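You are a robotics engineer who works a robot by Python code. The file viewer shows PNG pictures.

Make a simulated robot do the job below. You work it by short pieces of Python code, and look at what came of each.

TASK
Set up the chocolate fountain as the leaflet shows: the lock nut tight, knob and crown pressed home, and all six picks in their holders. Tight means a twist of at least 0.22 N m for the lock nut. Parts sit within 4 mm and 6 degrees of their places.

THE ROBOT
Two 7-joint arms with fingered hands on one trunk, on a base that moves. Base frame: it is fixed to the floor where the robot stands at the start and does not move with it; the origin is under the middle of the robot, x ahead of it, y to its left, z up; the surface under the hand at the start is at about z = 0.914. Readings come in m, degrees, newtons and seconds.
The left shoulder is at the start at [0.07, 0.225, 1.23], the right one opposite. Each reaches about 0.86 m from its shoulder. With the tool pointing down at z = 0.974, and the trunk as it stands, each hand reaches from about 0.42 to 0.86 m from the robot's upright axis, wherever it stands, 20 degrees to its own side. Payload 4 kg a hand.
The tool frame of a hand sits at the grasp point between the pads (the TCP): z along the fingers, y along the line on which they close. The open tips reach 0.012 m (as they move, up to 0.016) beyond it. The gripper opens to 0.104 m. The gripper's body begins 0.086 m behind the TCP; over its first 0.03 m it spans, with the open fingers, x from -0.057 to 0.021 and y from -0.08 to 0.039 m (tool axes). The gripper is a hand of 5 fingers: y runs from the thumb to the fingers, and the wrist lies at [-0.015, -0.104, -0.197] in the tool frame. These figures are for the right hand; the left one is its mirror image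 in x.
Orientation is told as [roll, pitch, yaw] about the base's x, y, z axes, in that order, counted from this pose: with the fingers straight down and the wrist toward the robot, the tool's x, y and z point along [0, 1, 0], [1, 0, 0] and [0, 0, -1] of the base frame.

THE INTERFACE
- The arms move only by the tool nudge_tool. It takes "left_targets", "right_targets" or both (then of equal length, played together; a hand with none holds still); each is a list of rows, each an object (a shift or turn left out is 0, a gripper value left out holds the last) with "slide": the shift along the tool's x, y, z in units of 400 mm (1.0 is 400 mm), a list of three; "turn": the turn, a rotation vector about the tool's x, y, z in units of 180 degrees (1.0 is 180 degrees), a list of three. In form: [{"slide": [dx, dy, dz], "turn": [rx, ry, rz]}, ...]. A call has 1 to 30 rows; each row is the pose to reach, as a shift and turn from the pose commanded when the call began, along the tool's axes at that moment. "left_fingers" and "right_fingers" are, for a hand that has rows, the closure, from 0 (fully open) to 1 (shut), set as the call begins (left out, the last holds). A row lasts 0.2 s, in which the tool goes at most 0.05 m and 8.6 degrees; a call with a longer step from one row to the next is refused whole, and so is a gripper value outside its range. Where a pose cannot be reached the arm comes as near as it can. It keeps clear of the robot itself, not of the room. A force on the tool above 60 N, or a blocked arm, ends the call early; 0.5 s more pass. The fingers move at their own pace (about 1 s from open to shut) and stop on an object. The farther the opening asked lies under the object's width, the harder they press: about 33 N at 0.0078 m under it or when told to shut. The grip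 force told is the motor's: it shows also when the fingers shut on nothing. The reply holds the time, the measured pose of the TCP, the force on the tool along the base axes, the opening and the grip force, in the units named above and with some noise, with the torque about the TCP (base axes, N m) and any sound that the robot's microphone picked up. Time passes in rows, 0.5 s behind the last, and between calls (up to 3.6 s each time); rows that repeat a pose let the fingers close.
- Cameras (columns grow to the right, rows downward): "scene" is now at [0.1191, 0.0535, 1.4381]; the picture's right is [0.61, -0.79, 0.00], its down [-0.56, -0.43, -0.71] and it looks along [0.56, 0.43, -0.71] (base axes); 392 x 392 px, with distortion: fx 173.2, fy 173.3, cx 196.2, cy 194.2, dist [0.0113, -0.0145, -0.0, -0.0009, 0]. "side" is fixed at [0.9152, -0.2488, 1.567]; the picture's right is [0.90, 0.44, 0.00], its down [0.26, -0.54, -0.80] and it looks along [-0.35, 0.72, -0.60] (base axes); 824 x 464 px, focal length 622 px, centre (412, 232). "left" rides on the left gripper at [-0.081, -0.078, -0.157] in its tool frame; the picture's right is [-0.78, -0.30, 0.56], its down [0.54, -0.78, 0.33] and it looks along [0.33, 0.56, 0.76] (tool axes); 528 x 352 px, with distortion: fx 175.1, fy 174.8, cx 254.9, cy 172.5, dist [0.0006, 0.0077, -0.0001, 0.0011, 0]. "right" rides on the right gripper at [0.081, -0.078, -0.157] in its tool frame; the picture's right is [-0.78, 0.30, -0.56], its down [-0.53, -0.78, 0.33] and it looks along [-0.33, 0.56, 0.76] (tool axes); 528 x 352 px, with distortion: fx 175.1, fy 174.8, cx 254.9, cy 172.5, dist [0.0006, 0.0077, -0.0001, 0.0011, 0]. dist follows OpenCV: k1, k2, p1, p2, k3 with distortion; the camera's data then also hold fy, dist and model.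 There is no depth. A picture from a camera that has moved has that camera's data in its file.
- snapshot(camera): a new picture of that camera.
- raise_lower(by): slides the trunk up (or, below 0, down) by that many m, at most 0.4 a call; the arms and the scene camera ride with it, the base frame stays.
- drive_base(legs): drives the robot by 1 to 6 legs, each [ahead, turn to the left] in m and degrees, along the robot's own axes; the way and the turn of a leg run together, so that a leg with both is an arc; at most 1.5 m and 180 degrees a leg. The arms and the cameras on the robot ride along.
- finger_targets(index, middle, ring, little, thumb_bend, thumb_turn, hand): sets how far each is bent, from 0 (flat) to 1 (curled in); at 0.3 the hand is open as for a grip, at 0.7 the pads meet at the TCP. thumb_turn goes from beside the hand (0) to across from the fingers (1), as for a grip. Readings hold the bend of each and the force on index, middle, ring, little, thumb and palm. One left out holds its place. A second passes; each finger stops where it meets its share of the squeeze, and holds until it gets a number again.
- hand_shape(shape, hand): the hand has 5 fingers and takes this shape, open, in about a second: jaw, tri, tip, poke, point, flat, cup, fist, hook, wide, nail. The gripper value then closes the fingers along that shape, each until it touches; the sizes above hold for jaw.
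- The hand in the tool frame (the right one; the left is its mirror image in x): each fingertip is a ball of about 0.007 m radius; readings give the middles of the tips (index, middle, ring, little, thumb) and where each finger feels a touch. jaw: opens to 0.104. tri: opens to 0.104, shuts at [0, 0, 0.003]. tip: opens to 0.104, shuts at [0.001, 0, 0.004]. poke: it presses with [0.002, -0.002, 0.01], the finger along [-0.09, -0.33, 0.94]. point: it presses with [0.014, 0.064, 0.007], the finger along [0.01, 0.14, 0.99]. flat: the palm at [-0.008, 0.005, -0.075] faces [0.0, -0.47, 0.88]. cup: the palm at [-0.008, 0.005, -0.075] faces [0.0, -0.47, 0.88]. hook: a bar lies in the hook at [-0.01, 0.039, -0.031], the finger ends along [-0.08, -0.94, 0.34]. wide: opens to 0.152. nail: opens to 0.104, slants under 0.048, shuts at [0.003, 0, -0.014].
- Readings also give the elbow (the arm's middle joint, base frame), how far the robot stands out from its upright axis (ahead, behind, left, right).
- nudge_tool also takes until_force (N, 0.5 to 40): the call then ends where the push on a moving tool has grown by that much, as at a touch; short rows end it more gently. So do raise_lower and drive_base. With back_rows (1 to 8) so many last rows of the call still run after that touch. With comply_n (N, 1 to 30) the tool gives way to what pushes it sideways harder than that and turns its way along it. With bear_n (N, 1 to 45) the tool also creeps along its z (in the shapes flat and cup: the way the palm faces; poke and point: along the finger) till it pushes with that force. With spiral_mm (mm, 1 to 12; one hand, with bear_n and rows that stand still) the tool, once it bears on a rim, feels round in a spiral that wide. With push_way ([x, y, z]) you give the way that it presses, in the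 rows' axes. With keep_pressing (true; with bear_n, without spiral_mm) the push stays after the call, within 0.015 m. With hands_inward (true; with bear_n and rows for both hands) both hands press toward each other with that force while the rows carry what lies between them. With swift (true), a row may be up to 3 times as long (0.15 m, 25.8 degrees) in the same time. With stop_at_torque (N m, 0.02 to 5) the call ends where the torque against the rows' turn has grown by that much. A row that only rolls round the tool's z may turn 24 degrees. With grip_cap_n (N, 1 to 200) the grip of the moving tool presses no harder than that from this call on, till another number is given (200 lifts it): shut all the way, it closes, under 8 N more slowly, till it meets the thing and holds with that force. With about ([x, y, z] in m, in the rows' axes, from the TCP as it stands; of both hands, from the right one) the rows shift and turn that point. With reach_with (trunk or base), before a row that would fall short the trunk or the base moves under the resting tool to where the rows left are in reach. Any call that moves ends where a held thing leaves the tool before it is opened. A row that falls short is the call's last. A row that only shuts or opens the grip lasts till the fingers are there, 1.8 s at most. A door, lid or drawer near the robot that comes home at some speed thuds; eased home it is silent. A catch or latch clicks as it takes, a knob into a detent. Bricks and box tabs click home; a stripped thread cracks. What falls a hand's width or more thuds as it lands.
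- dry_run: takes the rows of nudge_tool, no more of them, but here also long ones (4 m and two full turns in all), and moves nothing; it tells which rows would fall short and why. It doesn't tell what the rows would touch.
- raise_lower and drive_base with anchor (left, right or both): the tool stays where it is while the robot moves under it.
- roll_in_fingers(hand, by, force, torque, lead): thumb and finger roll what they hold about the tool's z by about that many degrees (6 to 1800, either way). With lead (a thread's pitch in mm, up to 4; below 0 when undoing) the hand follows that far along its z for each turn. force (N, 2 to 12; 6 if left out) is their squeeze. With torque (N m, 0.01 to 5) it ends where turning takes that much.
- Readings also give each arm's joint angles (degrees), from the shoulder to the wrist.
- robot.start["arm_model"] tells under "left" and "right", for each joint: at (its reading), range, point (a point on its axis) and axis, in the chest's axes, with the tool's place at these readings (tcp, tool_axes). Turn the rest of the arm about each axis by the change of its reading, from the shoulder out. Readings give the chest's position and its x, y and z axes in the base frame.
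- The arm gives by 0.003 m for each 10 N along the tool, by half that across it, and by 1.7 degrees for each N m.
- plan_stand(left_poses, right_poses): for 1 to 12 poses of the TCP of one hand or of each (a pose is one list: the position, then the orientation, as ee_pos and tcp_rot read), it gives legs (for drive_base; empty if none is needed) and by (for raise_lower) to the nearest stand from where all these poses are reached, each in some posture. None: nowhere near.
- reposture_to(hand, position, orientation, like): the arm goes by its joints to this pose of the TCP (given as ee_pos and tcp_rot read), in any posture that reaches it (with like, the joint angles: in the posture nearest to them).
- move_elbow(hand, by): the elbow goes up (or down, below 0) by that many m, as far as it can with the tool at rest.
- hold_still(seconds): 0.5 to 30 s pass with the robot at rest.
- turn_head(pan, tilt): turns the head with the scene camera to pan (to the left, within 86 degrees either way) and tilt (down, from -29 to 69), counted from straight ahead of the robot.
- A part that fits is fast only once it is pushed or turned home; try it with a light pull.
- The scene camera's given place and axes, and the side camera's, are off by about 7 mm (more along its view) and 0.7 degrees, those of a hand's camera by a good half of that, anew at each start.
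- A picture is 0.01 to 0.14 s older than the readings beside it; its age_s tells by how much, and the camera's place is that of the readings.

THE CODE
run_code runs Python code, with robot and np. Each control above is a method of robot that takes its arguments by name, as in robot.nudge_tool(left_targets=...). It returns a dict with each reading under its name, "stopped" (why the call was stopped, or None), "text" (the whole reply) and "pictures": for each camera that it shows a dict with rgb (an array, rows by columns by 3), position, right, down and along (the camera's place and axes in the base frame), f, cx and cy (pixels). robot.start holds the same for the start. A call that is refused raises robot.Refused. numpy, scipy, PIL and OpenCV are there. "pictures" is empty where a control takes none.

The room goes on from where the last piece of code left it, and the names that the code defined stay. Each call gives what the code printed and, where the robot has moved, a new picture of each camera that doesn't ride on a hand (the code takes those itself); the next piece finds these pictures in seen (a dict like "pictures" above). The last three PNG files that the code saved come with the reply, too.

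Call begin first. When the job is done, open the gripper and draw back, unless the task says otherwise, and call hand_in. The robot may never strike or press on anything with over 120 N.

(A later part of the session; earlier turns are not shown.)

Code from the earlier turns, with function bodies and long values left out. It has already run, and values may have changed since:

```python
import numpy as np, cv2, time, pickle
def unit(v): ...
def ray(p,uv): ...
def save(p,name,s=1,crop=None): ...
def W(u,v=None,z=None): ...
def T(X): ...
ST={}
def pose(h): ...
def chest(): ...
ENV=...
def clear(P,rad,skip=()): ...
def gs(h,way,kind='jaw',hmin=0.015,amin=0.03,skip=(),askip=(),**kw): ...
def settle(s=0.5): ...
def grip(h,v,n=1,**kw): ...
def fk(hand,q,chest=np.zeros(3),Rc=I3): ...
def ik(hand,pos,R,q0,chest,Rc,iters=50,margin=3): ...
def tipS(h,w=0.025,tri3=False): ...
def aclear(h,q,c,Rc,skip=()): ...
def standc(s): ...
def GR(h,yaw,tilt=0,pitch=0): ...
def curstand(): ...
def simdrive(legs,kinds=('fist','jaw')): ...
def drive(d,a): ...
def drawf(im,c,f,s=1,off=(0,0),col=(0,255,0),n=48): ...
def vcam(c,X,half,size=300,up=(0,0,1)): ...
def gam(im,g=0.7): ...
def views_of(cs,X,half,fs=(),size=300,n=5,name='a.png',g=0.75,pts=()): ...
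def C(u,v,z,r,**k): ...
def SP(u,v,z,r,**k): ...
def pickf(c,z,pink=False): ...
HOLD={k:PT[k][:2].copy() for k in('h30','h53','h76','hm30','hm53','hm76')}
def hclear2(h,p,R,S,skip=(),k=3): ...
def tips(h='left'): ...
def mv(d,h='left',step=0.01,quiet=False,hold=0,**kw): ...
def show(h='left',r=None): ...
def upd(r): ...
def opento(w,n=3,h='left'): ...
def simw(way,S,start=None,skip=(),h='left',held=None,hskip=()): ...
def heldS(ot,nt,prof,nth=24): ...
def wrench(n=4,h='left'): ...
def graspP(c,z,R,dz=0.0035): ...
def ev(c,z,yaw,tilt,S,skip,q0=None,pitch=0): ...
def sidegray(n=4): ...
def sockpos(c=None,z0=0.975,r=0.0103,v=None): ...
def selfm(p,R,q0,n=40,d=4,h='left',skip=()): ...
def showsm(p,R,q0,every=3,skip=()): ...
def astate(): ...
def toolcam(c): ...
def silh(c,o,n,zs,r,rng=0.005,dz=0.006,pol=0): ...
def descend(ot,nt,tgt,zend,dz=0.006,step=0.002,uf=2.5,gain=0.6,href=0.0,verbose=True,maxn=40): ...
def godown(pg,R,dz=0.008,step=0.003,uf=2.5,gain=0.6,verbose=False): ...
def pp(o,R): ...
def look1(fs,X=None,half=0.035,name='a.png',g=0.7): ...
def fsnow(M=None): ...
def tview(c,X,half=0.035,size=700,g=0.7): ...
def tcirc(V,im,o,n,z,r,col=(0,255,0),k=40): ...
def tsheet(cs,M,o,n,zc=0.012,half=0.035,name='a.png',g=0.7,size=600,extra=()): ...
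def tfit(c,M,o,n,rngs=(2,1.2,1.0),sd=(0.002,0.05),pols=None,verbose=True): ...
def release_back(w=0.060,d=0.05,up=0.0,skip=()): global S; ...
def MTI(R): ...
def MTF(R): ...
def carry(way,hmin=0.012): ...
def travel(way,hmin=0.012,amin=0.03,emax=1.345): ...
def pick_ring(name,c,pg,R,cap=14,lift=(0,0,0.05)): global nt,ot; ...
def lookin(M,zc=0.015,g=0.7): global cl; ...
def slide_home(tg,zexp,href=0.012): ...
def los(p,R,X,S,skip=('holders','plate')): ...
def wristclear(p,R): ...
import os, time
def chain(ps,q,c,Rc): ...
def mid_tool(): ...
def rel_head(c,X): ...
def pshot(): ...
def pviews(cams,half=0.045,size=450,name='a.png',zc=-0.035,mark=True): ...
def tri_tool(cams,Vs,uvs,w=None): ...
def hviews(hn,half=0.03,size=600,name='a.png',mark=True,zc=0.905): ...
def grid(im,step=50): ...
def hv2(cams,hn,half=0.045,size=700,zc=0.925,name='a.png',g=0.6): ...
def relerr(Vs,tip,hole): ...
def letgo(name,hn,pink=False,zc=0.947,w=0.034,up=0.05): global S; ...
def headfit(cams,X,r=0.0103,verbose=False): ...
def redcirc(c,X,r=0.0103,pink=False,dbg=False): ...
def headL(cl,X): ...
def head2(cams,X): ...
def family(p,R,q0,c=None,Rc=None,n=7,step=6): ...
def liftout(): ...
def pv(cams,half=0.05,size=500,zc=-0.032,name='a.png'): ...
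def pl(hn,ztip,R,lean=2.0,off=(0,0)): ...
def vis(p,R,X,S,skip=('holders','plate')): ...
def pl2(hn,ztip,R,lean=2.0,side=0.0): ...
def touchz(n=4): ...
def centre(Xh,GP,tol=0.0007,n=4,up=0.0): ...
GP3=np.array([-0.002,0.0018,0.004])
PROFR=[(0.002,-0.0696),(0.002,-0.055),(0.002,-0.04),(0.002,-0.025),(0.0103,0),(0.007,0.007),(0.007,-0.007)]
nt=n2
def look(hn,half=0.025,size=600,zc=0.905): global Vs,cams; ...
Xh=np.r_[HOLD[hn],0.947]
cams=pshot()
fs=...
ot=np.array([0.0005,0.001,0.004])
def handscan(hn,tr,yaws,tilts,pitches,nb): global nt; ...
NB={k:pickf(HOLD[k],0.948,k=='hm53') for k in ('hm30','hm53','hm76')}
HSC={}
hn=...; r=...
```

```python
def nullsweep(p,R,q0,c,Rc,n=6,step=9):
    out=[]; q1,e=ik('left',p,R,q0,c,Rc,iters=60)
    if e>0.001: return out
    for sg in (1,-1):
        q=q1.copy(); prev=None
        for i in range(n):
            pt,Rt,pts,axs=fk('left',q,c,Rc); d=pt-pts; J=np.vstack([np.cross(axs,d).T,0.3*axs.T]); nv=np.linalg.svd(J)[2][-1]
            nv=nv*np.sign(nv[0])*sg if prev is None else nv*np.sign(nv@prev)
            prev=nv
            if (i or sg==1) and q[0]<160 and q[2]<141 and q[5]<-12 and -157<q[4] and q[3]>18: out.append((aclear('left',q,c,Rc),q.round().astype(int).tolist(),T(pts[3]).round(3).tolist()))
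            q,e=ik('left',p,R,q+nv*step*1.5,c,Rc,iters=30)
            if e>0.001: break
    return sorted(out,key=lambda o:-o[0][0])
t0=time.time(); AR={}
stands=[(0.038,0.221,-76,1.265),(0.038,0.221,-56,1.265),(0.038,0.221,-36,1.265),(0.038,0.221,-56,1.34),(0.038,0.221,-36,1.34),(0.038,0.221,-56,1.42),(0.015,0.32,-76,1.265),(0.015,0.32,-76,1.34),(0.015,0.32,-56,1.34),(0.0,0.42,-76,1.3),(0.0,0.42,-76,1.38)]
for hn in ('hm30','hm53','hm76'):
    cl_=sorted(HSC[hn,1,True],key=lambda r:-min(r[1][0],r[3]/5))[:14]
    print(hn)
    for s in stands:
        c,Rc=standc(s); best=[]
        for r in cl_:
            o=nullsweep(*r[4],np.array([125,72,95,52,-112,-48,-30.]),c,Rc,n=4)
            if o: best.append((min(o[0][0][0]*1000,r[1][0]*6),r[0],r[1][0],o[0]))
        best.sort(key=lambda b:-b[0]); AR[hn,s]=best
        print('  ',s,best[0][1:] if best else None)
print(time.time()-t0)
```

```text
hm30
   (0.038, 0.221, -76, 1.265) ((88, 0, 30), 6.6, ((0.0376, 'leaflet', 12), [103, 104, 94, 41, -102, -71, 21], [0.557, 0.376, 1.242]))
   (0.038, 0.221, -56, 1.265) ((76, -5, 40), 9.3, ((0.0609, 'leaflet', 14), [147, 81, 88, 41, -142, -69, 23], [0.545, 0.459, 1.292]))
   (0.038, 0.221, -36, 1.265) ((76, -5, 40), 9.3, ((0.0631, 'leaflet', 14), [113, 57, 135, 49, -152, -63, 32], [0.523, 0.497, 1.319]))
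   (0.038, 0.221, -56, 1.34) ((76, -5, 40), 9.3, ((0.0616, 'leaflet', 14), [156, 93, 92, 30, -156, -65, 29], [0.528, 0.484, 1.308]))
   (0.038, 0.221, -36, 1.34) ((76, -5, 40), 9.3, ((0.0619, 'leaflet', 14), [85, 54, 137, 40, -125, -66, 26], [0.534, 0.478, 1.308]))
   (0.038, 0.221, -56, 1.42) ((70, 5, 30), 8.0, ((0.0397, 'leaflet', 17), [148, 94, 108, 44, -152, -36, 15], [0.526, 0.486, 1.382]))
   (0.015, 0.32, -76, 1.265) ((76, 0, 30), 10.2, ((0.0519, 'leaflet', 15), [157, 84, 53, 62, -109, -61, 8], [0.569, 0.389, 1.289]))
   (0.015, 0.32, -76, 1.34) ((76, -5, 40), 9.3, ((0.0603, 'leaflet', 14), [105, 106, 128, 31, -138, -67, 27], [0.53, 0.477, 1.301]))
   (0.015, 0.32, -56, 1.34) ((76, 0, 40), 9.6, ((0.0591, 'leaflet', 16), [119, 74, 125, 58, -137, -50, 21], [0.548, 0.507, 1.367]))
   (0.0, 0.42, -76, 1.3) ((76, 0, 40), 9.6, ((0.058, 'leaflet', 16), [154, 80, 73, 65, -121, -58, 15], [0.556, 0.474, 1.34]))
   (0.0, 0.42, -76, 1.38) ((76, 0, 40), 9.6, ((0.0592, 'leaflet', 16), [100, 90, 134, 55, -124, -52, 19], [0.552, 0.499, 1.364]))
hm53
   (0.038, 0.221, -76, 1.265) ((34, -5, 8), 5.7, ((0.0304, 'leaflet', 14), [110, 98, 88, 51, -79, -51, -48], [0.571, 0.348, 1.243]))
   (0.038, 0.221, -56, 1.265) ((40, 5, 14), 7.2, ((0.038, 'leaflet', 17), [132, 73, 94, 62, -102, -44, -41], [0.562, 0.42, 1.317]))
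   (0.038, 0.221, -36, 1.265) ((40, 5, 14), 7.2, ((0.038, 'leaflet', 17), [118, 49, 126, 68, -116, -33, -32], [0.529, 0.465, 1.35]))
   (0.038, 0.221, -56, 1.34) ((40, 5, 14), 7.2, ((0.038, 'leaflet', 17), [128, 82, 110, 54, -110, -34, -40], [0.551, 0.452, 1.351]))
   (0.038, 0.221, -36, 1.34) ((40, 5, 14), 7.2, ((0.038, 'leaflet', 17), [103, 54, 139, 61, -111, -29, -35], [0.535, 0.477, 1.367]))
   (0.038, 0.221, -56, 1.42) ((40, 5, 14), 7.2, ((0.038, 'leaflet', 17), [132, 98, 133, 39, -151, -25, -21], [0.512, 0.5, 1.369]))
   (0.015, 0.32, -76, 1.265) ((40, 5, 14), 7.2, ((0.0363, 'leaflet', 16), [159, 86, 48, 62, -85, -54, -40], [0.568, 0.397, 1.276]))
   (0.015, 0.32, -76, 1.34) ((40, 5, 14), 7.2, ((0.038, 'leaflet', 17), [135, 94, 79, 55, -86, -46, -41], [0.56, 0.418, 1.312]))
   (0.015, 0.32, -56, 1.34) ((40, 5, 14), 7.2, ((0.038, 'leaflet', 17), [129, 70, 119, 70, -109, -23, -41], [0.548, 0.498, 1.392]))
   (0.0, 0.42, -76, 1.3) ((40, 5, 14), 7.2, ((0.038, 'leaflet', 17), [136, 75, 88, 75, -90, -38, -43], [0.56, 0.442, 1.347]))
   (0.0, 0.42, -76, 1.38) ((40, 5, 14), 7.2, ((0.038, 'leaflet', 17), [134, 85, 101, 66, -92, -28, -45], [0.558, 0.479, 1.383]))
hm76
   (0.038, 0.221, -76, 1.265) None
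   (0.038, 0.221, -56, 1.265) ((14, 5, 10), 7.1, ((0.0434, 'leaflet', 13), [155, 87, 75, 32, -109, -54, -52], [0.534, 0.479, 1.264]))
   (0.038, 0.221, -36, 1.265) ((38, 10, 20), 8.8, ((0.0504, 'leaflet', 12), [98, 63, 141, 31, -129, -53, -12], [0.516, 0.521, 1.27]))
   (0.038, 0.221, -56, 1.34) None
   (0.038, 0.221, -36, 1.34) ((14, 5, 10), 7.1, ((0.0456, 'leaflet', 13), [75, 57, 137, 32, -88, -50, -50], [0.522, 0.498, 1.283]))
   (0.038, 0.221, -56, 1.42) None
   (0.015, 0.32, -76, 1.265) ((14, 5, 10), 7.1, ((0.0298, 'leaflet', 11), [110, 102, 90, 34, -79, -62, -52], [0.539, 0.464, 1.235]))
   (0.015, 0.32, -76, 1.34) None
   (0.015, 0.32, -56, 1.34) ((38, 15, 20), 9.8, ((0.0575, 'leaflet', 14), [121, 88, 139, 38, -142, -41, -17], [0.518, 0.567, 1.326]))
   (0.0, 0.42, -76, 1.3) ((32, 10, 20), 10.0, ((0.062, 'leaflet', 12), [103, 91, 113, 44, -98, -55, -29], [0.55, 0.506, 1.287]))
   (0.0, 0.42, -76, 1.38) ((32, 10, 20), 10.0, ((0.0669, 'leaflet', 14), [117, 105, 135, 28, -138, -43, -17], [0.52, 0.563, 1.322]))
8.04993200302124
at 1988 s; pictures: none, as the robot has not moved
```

```python
COL=('tL','tM','tS','crown','sA','sB','sC','tube')
def details(hn,ytp,tr=True,ln=2.0,sd=0.0,st=(-0.01,0.42,-76.4,1.32),nb={}):
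    global nt
    y,t,pi=ytp; nt0=nt; nt=GR('left',0,t,pi).T@np.array([0,0,1.]); Rh=GR('left',y,t,pi); S1=tipS('left',0.017,tr); S2=tipS('left',0.028,tr)
    ENV.update(nb); d={}
    for z,Sx in ((0.878,S2),(0.878,S1),(0.89,S1),(0.90,S1),(0.92,S1),(0.95,S1),(0.98,S1)):
        p,R=pl2(hn,z,Rh,ln,sd); P=T(Sx[:,:3]@R.T+p)
        for k,f in ENV.items():
            g='col' if k in COL else k; d[g]=min(d.get(g,9),float((f(P)-Sx[:,3]).min()))
    v=vis(*pl2(hn,0.9,Rh,ln,sd),np.r_[HOLD[hn],0.898],S1)
    o=nullsweep(*pl2(hn,0.878,Rh,ln,sd),np.array([125,80,95,60,-105,-48,-30.]),*standc(st),n=4)
    for k in nb: ENV.pop(k)
    nt=nt0
    return {k:round(d[k]*1000) for k in ('bowl','col','leaflet','n') if k in d},(float(v[0]),v[1]),(round(o[0][0][0]*1000),o[0][1]) if o else None
for hn,nb,grid_ in (('hm30',{},[(y,t,p) for y in (64,70,76,82,88) for t in (0,5,10) for p in (20,28,36)]),
                    ('hm53',{'n':NB['hm30']},[(y,t,p) for y in (34,40,46,52,58) for t in (0,5,10) for p in (10,14,18)]),
                    ('hm76',{'n':NB['hm53']},[(y,t,p) for y in (14,20,26,32,38) for t in (5,10,14) for p in (8,14,20)])):
    rs=[(g,)+details(hn,g,nb=nb) for g in grid_]
    rs=[r for r in rs if r[3] and r[2][0]>2 and r[2][1]>1.5]
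    rs.sort(key=lambda r:-min(r[1]['bowl'],r[1]['col']/2.5,r[1]['leaflet']/3,r[3][0]/4,r[1].get('n',99)*1.5)); print(hn)
    for r in rs[:8]: print('  ',r)
```

```text
hm30
   ((76, 0, 36), {'bowl': 10, 'col': 30, 'leaflet': 51}, (4.6, 4.0), (57, [154, 81, 76, 63, -124, -51, 18]))
   ((82, 0, 36), {'bowl': 9, 'col': 40, 'leaflet': 47}, (4.6, 6.0), (55, [154, 80, 77, 65, -124, -51, 24]))
   ((82, 5, 28), {'bowl': 9, 'col': 25, 'leaflet': 30}, (6.1, 6.7), (36, [123, 74, 100, 76, -106, -43, 13]))
   ((70, 0, 36), {'bowl': 8, 'col': 21, 'leaflet': 55}, (4.6, 2.3), (60, [154, 81, 76, 62, -125, -52, 13]))
   ((76, 5, 28), {'bowl': 10, 'col': 20, 'leaflet': 31}, (6.1, 5.9), (37, [124, 75, 99, 75, -105, -43, 6]))
   ((88, 0, 36), {'bowl': 7, 'col': 38, 'leaflet': 44}, (4.6, 8.1), (52, [153, 80, 77, 66, -124, -50, 29]))
   ((88, 5, 28), {'bowl': 7, 'col': 32, 'leaflet': 28}, (6.1, 7.8), (36, [123, 74, 101, 77, -107, -42, 20]))
   ((82, 0, 28), {'bowl': 8, 'col': 16, 'leaflet': 44}, (8.9, 2.6), (53, [120, 75, 102, 71, -116, -46, 22]))
hm53
   ((52, 10, 18), {'bowl': 10, 'col': 21, 'leaflet': 35, 'n': 11}, (10.1, 7.1), (35, [128, 80, 95, 69, -91, -40, -27]))
   ((46, 10, 18), {'bowl': 8, 'col': 23, 'leaflet': 36, 'n': 11}, (10.1, 7.4), (36, [129, 81, 94, 68, -90, -43, -33]))
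   ((58, 10, 18), {'bowl': 10, 'col': 20, 'leaflet': 35, 'n': 11}, (10.1, 6.9), (36, [127, 79, 96, 70, -93, -38, -20]))
   ((40, 10, 18), {'bowl': 7, 'col': 26, 'leaflet': 37, 'n': 12}, (10.1, 7.9), (37, [129, 82, 93, 66, -89, -45, -39]))
   ((40, 5, 10), {'bowl': 8, 'col': 17, 'leaflet': 26, 'n': 10}, (12.4, 2.7), (26, [131, 77, 95, 75, -82, -32, -49]))
   ((40, 10, 14), {'bowl': 7, 'col': 29, 'leaflet': 26, 'n': 11}, (8.7, 7.7), (26, [131, 80, 93, 71, -83, -41, -46]))
   ((46, 10, 14), {'bowl': 9, 'col': 23, 'leaflet': 26, 'n': 10}, (8.7, 6.8), (26, [130, 79, 94, 72, -84, -38, -40]))
   ((52, 10, 14), {'bowl': 11, 'col': 19, 'leaflet': 26, 'n': 10}, (8.7, 6.1), (26, [130, 78, 95, 73, -86, -35, -33]))
hm76
   ((26, 14, 14), {'bowl': 11, 'col': 35, 'leaflet': 64, 'n': 8}, (5.4, 10.0), (48, [103, 94, 120, 44, -93, -51, -41]))
   ((32, 14, 20), {'bowl': 11, 'col': 38, 'leaflet': 80, 'n': 10}, (8.1, 11.2), (54, [106, 99, 123, 34, -108, -53, -25]))
   ((32, 14, 14), {'bowl': 11, 'col': 32, 'leaflet': 61, 'n': 7}, (5.4, 9.3), (48, [102, 92, 121, 48, -91, -48, -38]))
   ((26, 14, 20), {'bowl': 10, 'col': 38, 'leaflet': 85, 'n': 10}, (8.1, 11.4), (51, [110, 102, 122, 28, -112, -55, -28]))
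   ((38, 14, 20), {'bowl': 10, 'col': 37, 'leaflet': 76, 'n': 10}, (8.1, 11.2), (55, [103, 96, 123, 39, -105, -51, -22]))
   ((26, 10, 20), {'bowl': 10, 'col': 24, 'leaflet': 92, 'n': 10}, (11.0, 8.0), (60, [107, 99, 125, 31, -116, -53, -26]))
   ((32, 10, 20), {'bowl': 11, 'col': 24, 'leaflet': 89, 'n': 10}, (11.0, 8.0), (61, [104, 97, 125, 35, -113, -51, -23]))
   ((20, 10, 8), {'bowl': 9, 'col': 30, 'leaflet': 52, 'n': 6}, (7.8, 6.4), (43, [130, 90, 91, 52, -82, -48, -57]))
at 1988 s; pictures: none, as the robot has not moved
```

```python
opento(0.036,2); S=tipS('left',0.036,True)
Rg=GR('left',25,2,33); Xh=np.array([0.7970,0.0813,0.9337]); pg=W(Xh)-Rg@GP3
print(hclear2('left',pg,Rg,S,('r3',)))
way=[(W(0.775,0.35,1.03),GR('left',145,16,0)),(W(0.77,0.22,1.04),GR('left',100,10,12)),(pg+[0,0,0.08],GR('left',55,4,28)),(pg+[0,0,0.045],Rg)]
st=simw(way,S); _=simw([(pg,Rg)],S,start=st,skip=('r3',))
```

```text
[(23.6, 'r4', 58), (30.7, 'rack', 36), (50.2, 'tray', 36)]
[0.775 0.35  1.03 ] hand (0.0465, 'bowl', 28) arm (0.0703, 'back') obj (9,) err 0.0 [78, 46, 96, 68, -121, -88, 114] min|q6| 88
[0.77 0.22 1.04] hand (0.0845, 'back', 13) arm (0.0999, 'shelf') obj (9,) err 0.0 [93, 24, 95, 95, -110, -63, 65] min|q6| 63
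[0.797 0.084 1.018] hand (0.0549, 'r3', 36) arm (0.0848, 'shelf') obj (9,) err 0.0 [103, 28, 104, 81, -106, -63, 27] min|q6| 61
[0.797 0.084 0.983] hand (0.0213, 'r3', 28) arm (0.0858, 'shelf') obj (9,) err 0.0 [102, 36, 111, 70, -108, -64, 0] min|q6| 62
[0.797 0.084 0.938] hand (0.0236, 'r4', 58) arm (0.1001, 'shelf') obj (9,) err 0.0002 [97, 38, 117, 68, -106, -60, 0] min|q6| 60
at 1989 s; pictures: scene, side
```

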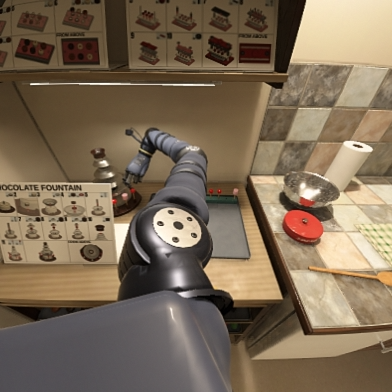

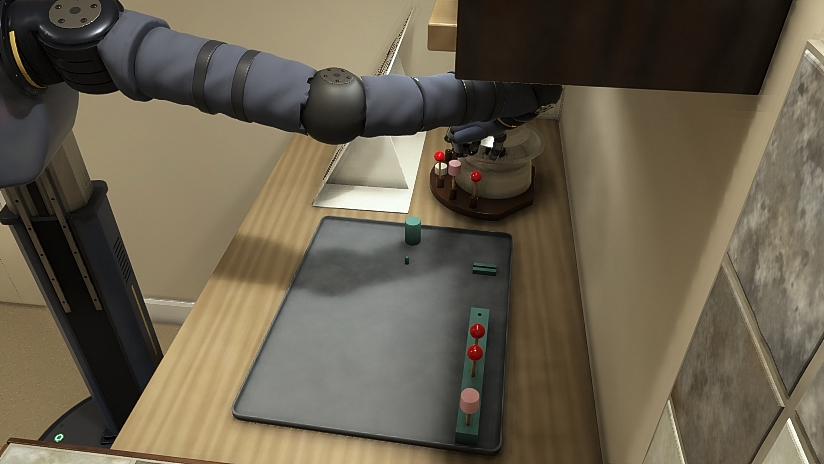

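```python
travel(way,emax=1.36); opento(0.042,2); S=tipS('left',0.042,True)
cams=pshot(); print(head2(cams,Xh))
GP3=np.array([-0.002,0.0018,0.0036]); pg=W(Xh)-Rg@GP3
godown(pg,Rg,dz=0.012,step=0.004); opento(0.034,2); cams=centre(Xh,GP3)
views_of(cams,Xh,0.04,[SP(*Xh,0.0103)],600,2,pts=tips()[[0,1,4]])
```

```text
[0.775 0.35  1.03 ] hand (0.0465, 'bowl', 28) arm (0.0703, 'back') obj (9,) err 0.0 [78, 46, 96, 68, -121, -88, 114] min|q6| 88
[0.77 0.22 1.04] hand (0.0845, 'back', 13) arm (0.0999, 'shelf') obj (9,) err 0.0 [93, 24, 95, 95, -110, -63, 65] min|q6| 63
[0.797 0.084 1.018] hand (0.0549, 'r3', 36) arm (0.0848, 'shelf') obj (9,) err 0.0 [103, 28, 104, 81, -106, -63, 27] min|q6| 61
[0.797 0.084 0.983] hand (0.0213, 'r3', 28) arm (0.0858, 'shelf') obj (9,) err 0.0 [102, 36, 111, 70, -108, -64, 0] min|q6| 62
   stand [  0.038   0.221 -76.4     1.274] elb [0.562 0.063 1.225] (0.1018, 'back', 17) [78, 46, 97, 67, -122, -87, 115]
   stand [  0.038   0.221 -76.4     1.277] elb [ 0.487 -0.039  1.288] (0.0989, 'shelf', 16) [93, 24, 96, 95, -109, -62, 65]
   stand [  0.038   0.221 -76.4     1.275] elb [ 0.502 -0.023  1.333] (0.0829, 'shelf', 13) [103, 28, 105, 80, -106, -62, 28]
   stand [  0.038   0.221 -76.4     1.272] elb [0.534 0.017 1.322] (0.0893, 'shelf', 11) [103, 37, 112, 70, -109, -63, 0]
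[t=2001.2] T[0.7974 0.0856 0.9838] rpy[-2.5 32.8 23.8] F[-0.3 -0.1 -0.7] M[0.   0.   0.01] w=0.0352 g=0.1 ff=[0.0, 0.0, 0.1, 0.1, 0.0, 0.0] q=[103, 37, 112, 70, -109, -63, 0]
(array([0.7972, 0.0804, 0.9352]), array([0.0001, 0.0001]))
  end err [ 0.4 -0.2 -1.1]
  head in tool [-2.8  1.4  5.3] TCP z 0.9388
  head in tool [-2.3  1.8  2.5] TCP z 0.9367
  head in tool [-1.6  1.2  3.6] TCP z 0.9373
at 2020 s; pictures: scene, side, a.png
```

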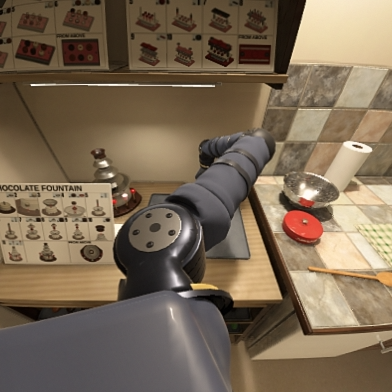

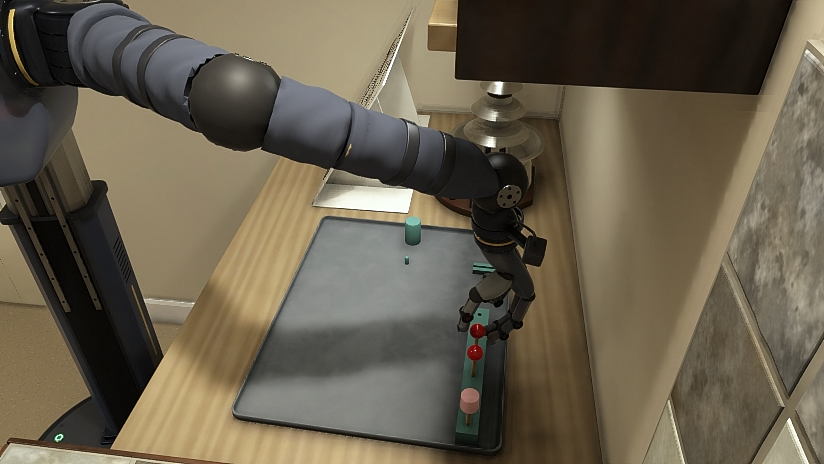

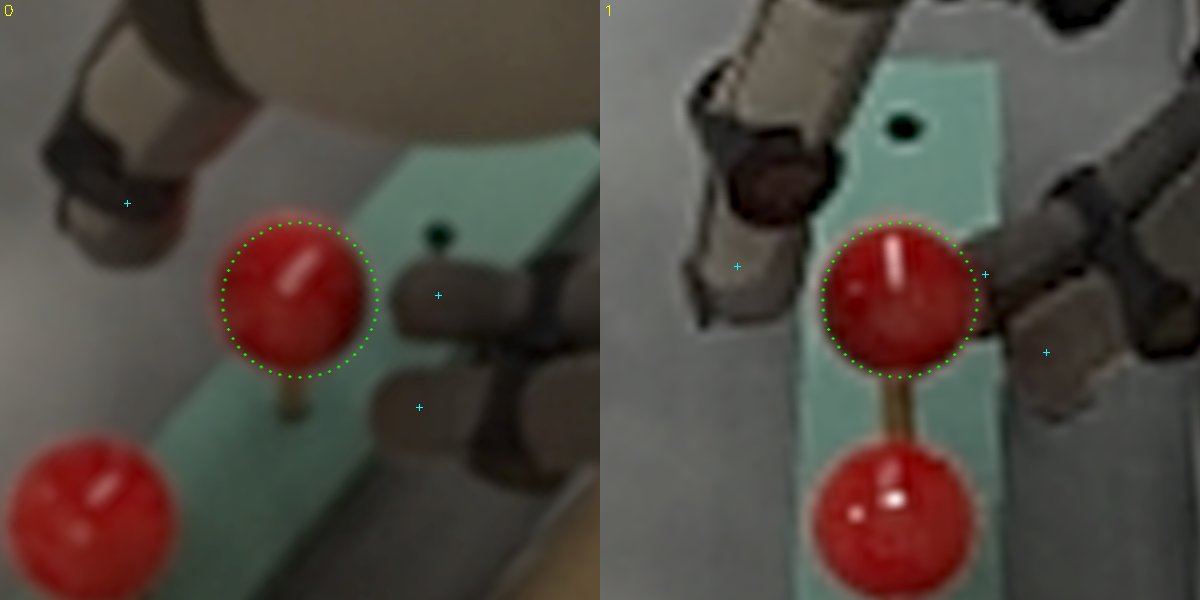

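```python
grip('left',0.76,2,grip_cap_n=7); grip('left',1.0,6,grip_cap_n=7); print(touchz()); show()
mv([0,0,0.008],step=0.002,hold=1,quiet=True); print(touchz()); mv([0,0,0.006],step=0.002,hold=1,quiet=True); print(touchz()); settle(10); print(touchz())
cams=pshot(); c=cams[0]; X2=Xh+[0,0,0.014]; P,r=head2(cams,X2); print(P,r,c['tR'].T@(W(P)-c['tp']))
views_of(cams,X2-[0,0,0.01],0.05,[SP(*X2,0.0103)],600,2,pts=tips()[[0,1,4]])
```

```text
([[-5.9, 9.9, 4.0], [6.4, 10.1, 3.7], [0.2, -9.0, 1.8]], 0.0139, [3.5, 3.8, 0.0, 0.1, 6.8, 0.1])
[t=2024.5] T[0.7965 0.083  0.9377] rpy[-2.5 32.7 23.8] F[1.1 0.4 0. ] M[ 0.03 -0.01  0.03] w=0.0139 g=6.6 ff=[3.5, 3.8, 0.0, 0.1, 6.8, 0.1] q=[96, 38, 117, 68, -106, -59, 1]
   >> ['left_touch: [[-0.0057, 0.01, 0.0035], [0.006, 0.0101, 0.0034], -, -, [0.0004, -0.0086, 0.0023]]']
([[-6.0, 10.0, 4.1], [6.0, 10.3, 3.7], [-0.0, -9.0, 1.9]], 0.0139, [3.5, 4.0, 0.0, 0.1, 6.7, 0.1])
([[-6.2, 9.5, 4.2], [6.3, 9.0, 3.8], [-0.7, -9.8, 2.4]], 0.0132, [3.7, 3.8, 0.0, 0.0, 6.4, 0.0])
([[-7.2, 8.9, 4.4], [6.1, 9.1, 3.5], [-0.6, -8.8, 1.6]], 0.012, [3.3, 3.6, 0.0, 0.0, 6.2, 0.1])
[0.7972 0.0798 0.9483] [0.0001 0.0001] [-0.0019  0.0011  0.0023]
at 2045 s; pictures: scene, side, a.png
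```

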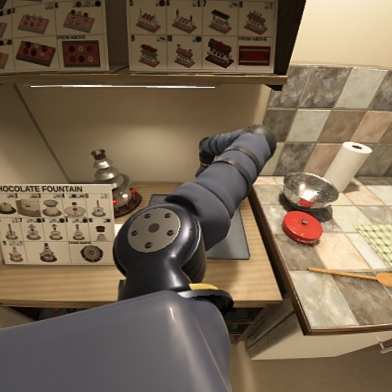

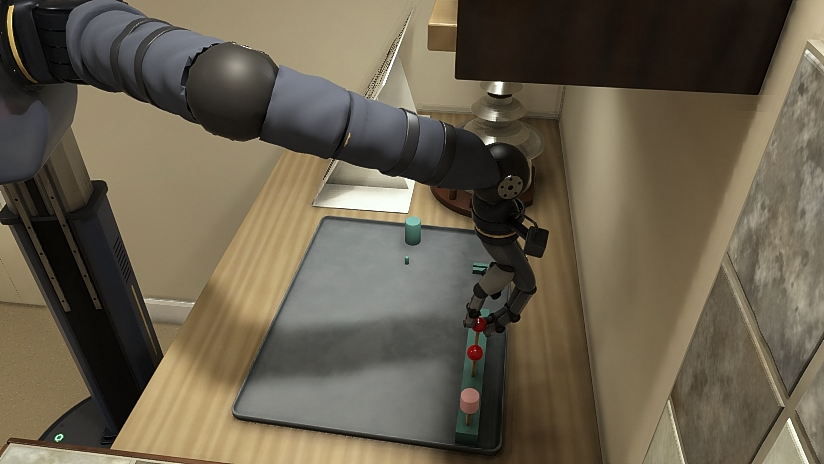

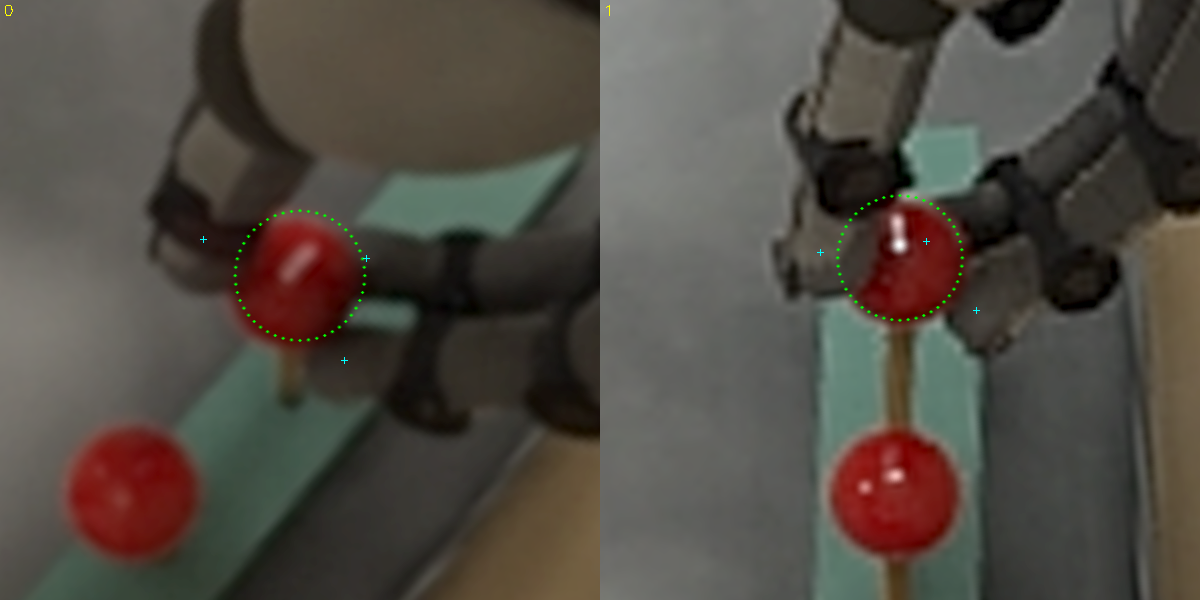

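```python
ENV.pop('r3',None)
mv([0,0,0.015],step=0.004,until_force=4,quiet=True); mv([0,0,0.05],step=0.008,quiet=True); settle(); show()
ot=np.array([-0.001,0.001,0.003]); nt=pose('left')[1].T@np.array([0,0,1.]); LP=0.0706
HS=heldS(ot,nt,PROFR,12); S=tipS('left',0.016,True)
carry([(W(0.75,0.14,1.02),GR('left',25,2,33))]); cA=pshot()
carry([(W(0.72,0.18,1.0),GR('left',65,2,33)),(W(0.71,0.2,1.0),GR('left',105,2,33))]); cB=pshot()
cams=cA+cB; Vs=pv(cams); print(touchz())
```

```text
[t=2048.1] T[0.7974 0.0807 1.0164] rpy[-2.5 32.8 23.8] F[ 0.2 -1.1 -0.3] M[-0.   -0.01 -0.01] w=0.0118 g=6.7 ff=[3.8, 4.4, 0.1, 0.0, 6.4, 0.0] q=[105, 35, 108, 71, -109, -66, 1]
   >> ['left_touch: [[-0.0062, 0.0107, 0.0036], [0.006, 0.0104, 0.0043], -, -, [0.0006, -0.0091, 0.0019]]']
[0.75 0.14 1.02] hand (0.0671, 'r4', 28) arm (0.0699, 'shelf') obj (0.0345, 'r4') err 0.0 [110, 33, 105, 87, -107, -62, -14] min|q6| 62
   stand [  0.038   0.221 -76.4     1.268] elb [ 0.514 -0.016  1.306] (0.0921, 'shelf', 14) [98, 31, 98, 88, -95, -75, -16]
[t=2051.6] T[0.7489 0.14   1.0193] rpy[-2.3 33.  23.4] F[-0.6  0.3  0. ] M[0.05 0.02 0.02] w=0.0118 g=6.8 ff=[3.8, 4.4, 0.0, 0.1, 6.5, 0.0] q=[98, 31, 98, 88, -95, -75, -16]
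   >> ['left_touch: [[-0.0062, 0.0095, 0.0045], [0.0063, 0.0097, 0.0041], -, -, [-0.0001, -0.0088, 0.0019]]']
[0.72 0.18 1.  ] hand (0.0982, 'rack', 36) arm (0.0959, 'shelf') obj (0.0519, 'rack') err 0.0001 [96, 29, 100, 101, -92, -72, 12] min|q6| 72
[0.71 0.2  1.  ] hand (0.0982, 'rack', 36) arm (0.1249, 'shelf') obj (0.0629, 'tray') err 0.0001 [96, 27, 100, 107, -93, -73, 49] min|q6| 72
   stand [  0.038   0.221 -76.4     1.264] elb [ 0.511 -0.019  1.295] (0.1237, 'shelf', 14) [97, 30, 100, 101, -92, -71, 12]
   stand [  0.038   0.221 -76.4     1.265] elb [ 0.499 -0.033  1.29 ] (0.1348, 'shelf', 15) [96, 27, 99, 107, -93, -73, 49]
[t=2060.7] T[0.7092 0.1992 0.9992] rpy[ -2.2  33.3 103.8] F[-0.4 -0.7  0.6] M[-0.    0.02 -0.03] w=0.0135 g=6.7 ff=[3.8, 4.5, 0.0, 0.1, 6.2, 0.0] q=[96, 27, 99, 107, -93, -73, 49]
   >> ['left_touch: [[-0.0055, 0.0098, 0.0043], [0.0063, 0.0103, 0.0041], -, -, [-0.0005, -0.0088, 0.0021]]']
([[-6.0, 9.3, 4.0], [6.4, 9.1, 4.1], [0.1, -9.1, 2.0]], 0.0132, [4.0, 3.7, 0.0, 0.0, 6.6, 0.0])
at 2065 s; pictures: scene, side, a.png
```

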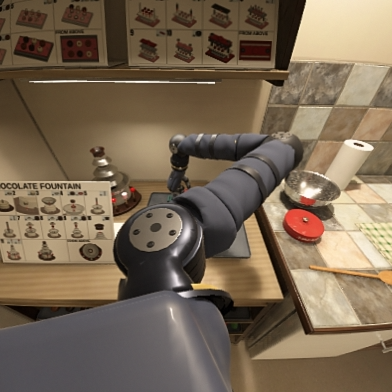

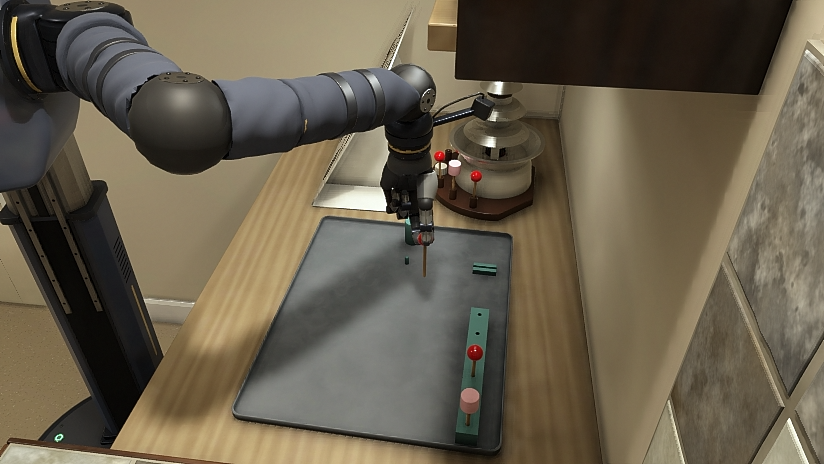

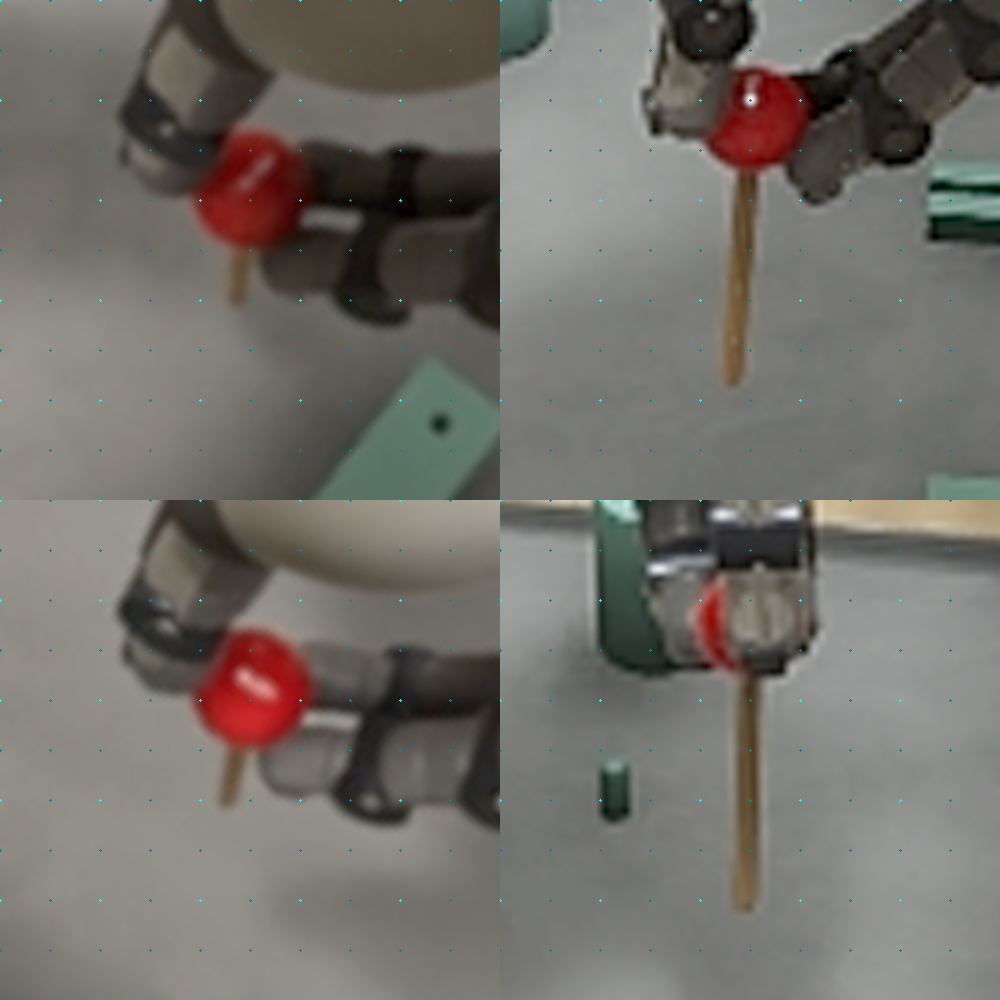

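```python
H,rh=tri_tool(cams,Vs,[(253,189),(254,119),(253,189),(250,126)]); Tp,rt=tri_tool(cams,Vs,[None,None,(226,303),(244,408)])
def tip_from(V,c,uv,H):
    o,d=ray(V,uv); o=c['tR'].T@(o-c['tp']); d=c['tR'].T@d; b=(H-o)@d; disc=LP**2-((H-o)@(H-o)-b*b); return o+d*(b+np.sqrt(disc))
def tp_of(n): return np.degrees(np.arcsin(-n[0])).round(1),np.degrees(np.arctan2(-n[1],-n[2])).round(1)
T2=tip_from(Vs[2],cams[2],(226,303),H); T0=tip_from(Vs[0],cams[0],(236,303),H)
print(H,rh,Tp,rt,T2,tp_of(unit(H-Tp)),tp_of(unit(H-T2)),tp_of(unit(H-T0)),tp_of(nt))
ot=H; nt=unit(H-(Tp+T2)/2); HS=heldS(ot,nt,PROFR,12)
def simat(st,way,start,**kw):
    global chest
    old=chest; chest=lambda:standc(st)
    try: return simw(way,S,start=start,held=HS,**kw)
    finally: chest=old
Rh=GR('left',80,3,29); hn='hm30'
w0=pp([0.765,0.15,1.04],Rh); st0=simw([w0],S,held=HS)
s1=curstand(); hd=np.radians(s1[2]); dvec=-0.205*np.array([np.cos(hd),np.sin(hd),0])+[0,0,0.05]; s2=s1+[dvec[0],dvec[1],0,0.05]; print(s2)
st1=(st0[0]+W(dvec),st0[1],st0[2])
way=[pp([0.705,0.48,1.08],Rh),pp([0.70,0.60,1.08],Rh),pl2(hn,0.98,Rh,2),pl2(hn,0.91,Rh,2)]
st2=simat(s2,way,st1); _=simat(s2,[pl2(hn,0.878,Rh,2)],st2,hskip=('holders','plate'))
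print(ST.get('robot stands out'),[k for k in ST if 'stand' in k or 'out' in k])
```

```text
[-0.0011  0.0015  0.0028] [0.0005 0.0014 0.0005 0.0009] [0.0024 0.0348 0.0645] [0.001 0.001] [0.0015 0.0347 0.0651] (np.float64(2.8), np.float64(28.3)) (np.float64(2.1), np.float64(28.0)) (np.float64(2.5), np.float64(29.9)) (np.float64(2.1), np.float64(32.8))
[0.764 0.15  1.043] hand (0.0849, 'shelf', 0) arm (0.0817, 'shelf') obj (0.0587, 'rack') err 0.0 [96, 26, 93, 92, -99, -76, 40] min|q6| 74
[ -0.0106   0.4206 -76.4      1.3146]
[0.704 0.48  1.083] hand (0.0396, 'leaflet', 49) arm (0.0498, 'shelf') obj (0.0532, 'q53') err 0.0002 [98, 41, 92, 95, -97, -73, 21] min|q6| 73
[0.699 0.6   1.083] hand (0.0346, 'leaflet', 49) arm (0.0637, 'shelf') obj (0.045, 'bowl') err 0.0002 [100, 59, 89, 87, -95, -74, 11] min|q6| 73
[0.712 0.633 1.054] hand (0.0386, 'leaflet', 49) arm (0.0716, 'shelf') obj (0.0215, 'bowl') err 0.0002 [100, 66, 93, 80, -94, -70, 11] min|q6| 70
[0.712 0.633 0.984] hand (0.0131, 'bowl', 28) arm (0.0658, 'leaflet') obj (0.0114, 'holders') err 0.0 [99, 70, 106, 77, -97, -58, 11] min|q6| 58
[0.712 0.633 0.952] hand (0.0113, 'bowl', 57) arm (0.0433, 'leaflet') obj (0.0108, 'bowl') err 0.0 [98, 72, 113, 74, -99, -52, 12] min|q6| 52
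None ['stands out']
at 2065 s; pictures: none, as the robot has not moved
```

```python
print(ST['stands out'])
carry([pp([0.765,0.15,1.01],Rh)])
upd(robot.raise_lower(by=0.05)); astate()
print(simdrive([[-0.205,0]],kinds=(S,'jaw')))
drive(-0.205,0); settle(); show(); astate()
```

```text
[0.487, 0.27, 0.682, 0.578]
[0.764 0.15  1.013] hand (0.0994, 'rack', 36) arm (0.1083, 'shelf') obj (0.0489, 'rack') err 0.0 [94, 26, 97, 92, -97, -73, 40] min|q6| 73
   stand [  0.038   0.221 -76.4     1.266] elb [ 0.498 -0.032  1.284] (0.1078, 'shelf', 15) [94, 26, 97, 92, -97, -72, 40]
[t=2067.7] T[0.7654 0.1498 1.0142] rpy[-3.2 28.2 79. ] F[ 0.   0.3 -0.4] M[-0.01 -0.01 -0.01] w=0.0132 g=7.1 ff=[3.9, 3.7, 0.1, 0.1, 6.7, 0.0] q=[94, 26, 97, 92, -97, -72, 40]
   >> ['left_touch: [[-0.0067, 0.0097, 0.0043], [0.0059, 0.0099, 0.0047], -, -, [0.0005, -0.0091, 0.0023]]']
   stand [  0.038   0.221 -76.4     1.319] elb [ 0.496 -0.033  1.332] (0.0595, 'shelf', 15) [94, 26, 97, 92, -97, -72, 40]
(array([ -0.0106,   0.4206, -76.4   ,   1.3186]), {'leftH': (0.0639, 'shelf', 0), 'leftA': (0.06, 'shelf', 16), 'rightH': (0.4504, 'counter', 45), 'rightA': (0.5252, 'lwall', 0)})
[ -0.0118   0.4211 -76.4      1.3183] None left_touch: [[-0.0065, 0.0088, 0.0038], [0.0056, 0.009, 0.0043], -, -, [0.0005, -0.009, 0.0015]] | stops so far: 2
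[t=2071.2] T[0.7156 0.3462 1.064 ] rpy[-3.1 28.1 79.1] F[-0.3  0.  -0.6] M[0.04 0.03 0.02] w=0.0132 g=7.0 ff=[4.0, 3.6, 0.1, 0.1, 6.6, 0.0] q=[94, 26, 97, 92, -97, -72, 40]
   >> ['left_touch: [[-0.0059, 0.0087, 0.0047], [0.0065, 0.0092, 0.0049], -, -, [0.0004, -0.009, 0.0025]]']
   stand [ -0.012   0.421 -76.4     1.319] elb [0.452 0.163 1.333] (0.0736, 'shelf', 17) [94, 26, 97, 92, -97, -72, 40]
at 2071 s; pictures: scene, side
```

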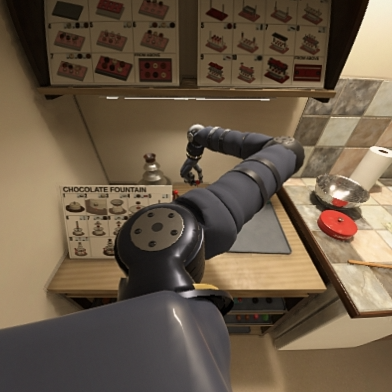

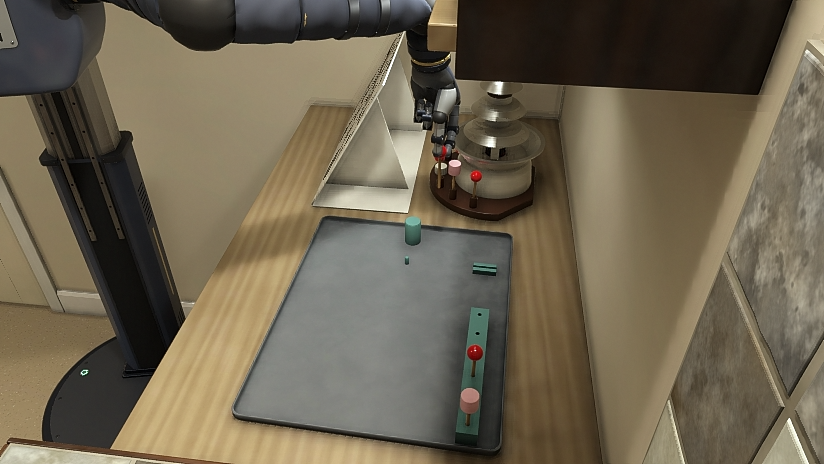

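```python
def carry2(way,hmin=0.012,amin=0.025):
    settle(); simw(way,S,held=HS)
    for w in way:
        settle(); gs('left',[w],S,hmin=hmin,amin=amin,step=0.016,astep=4,quiet=True); astate()
    show()
carry2([pp([0.71,0.48,1.062],Rh),pp([0.703,0.60,1.062],Rh),pl2(hn,0.975,Rh,2)])
cams=pshot(); c=cams[0]
fs=[C(*HOLD[k],0.898,0.0075) for k in ('hm30','hm53','hm76')]+[C(0.8119,0.5706,0.967,0.095),C(0.8105,0.570,1.137,0.028)]
im=gam(c['rgb'],0.7); im=cv2.resize(im,None,fx=2.5,fy=2.5,interpolation=cv2.INTER_CUBIC)
for f in fs: drawf(im,c,f,s=2.5,n=24 if f['x'][3]<0.01 else 60)
save(im,'a.png'); V=vcam(c,c['tp']+c['tR']@(ot-nt*0.04),0.04,600); save(grid(gam(V['rgb'],0.6)),'b.png')
```

```text
[0.709 0.48  1.065] hand (0.0456, 'leaflet', 10) arm (0.0738, 'shelf') obj (0.0346, 'q53') err 0.0002 [95, 42, 96, 93, -95, -71, 22] min|q6| 71
[0.702 0.6   1.065] hand (0.0378, 'tS', 23) arm (0.0765, 'shelf') obj (0.0268, 'bowl') err 0.0002 [96, 60, 94, 85, -93, -72, 12] min|q6| 71
[0.712 0.633 1.049] hand (0.0403, 'leaflet', 10) arm (0.0829, 'shelf') obj (0.0186, 'bowl') err 0.0001 [96, 67, 96, 79, -92, -70, 11] min|q6| 70
   stand [ -0.012   0.421 -76.4     1.319] elb [0.509 0.237 1.335] (0.0754, 'shelf', 17) [95, 43, 96, 92, -94, -72, 22]
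   stand [ -0.012   0.421 -76.4     1.319] elb [0.543 0.328 1.332] (0.0786, 'shelf', 17) [95, 60, 94, 85, -92, -73, 12]
   stand [ -0.012   0.421 -76.4     1.319] elb [0.551 0.367 1.33 ] (0.0897, 'shelf', 15) [95, 67, 97, 78, -91, -71, 11]
[t=2078.8] T[0.7141 0.6344 1.0481] rpy[-5.  29.1 77.4] F[-0.1  1.1 -0.1] M[0.   0.   0.03] w=0.0132 g=7.1 ff=[3.9, 3.7, 0.0, 0.0, 6.5, 0.0] q=[95, 67, 97, 78, -91, -71, 11]
   >> ['left_touch: [[-0.0058, 0.0091, 0.0035], [0.0063, 0.0093, 0.0044], -, -, [0.0, -0.009, 0.0025]]']
at 2081 s; pictures: scene, side, a.png, b.png
```

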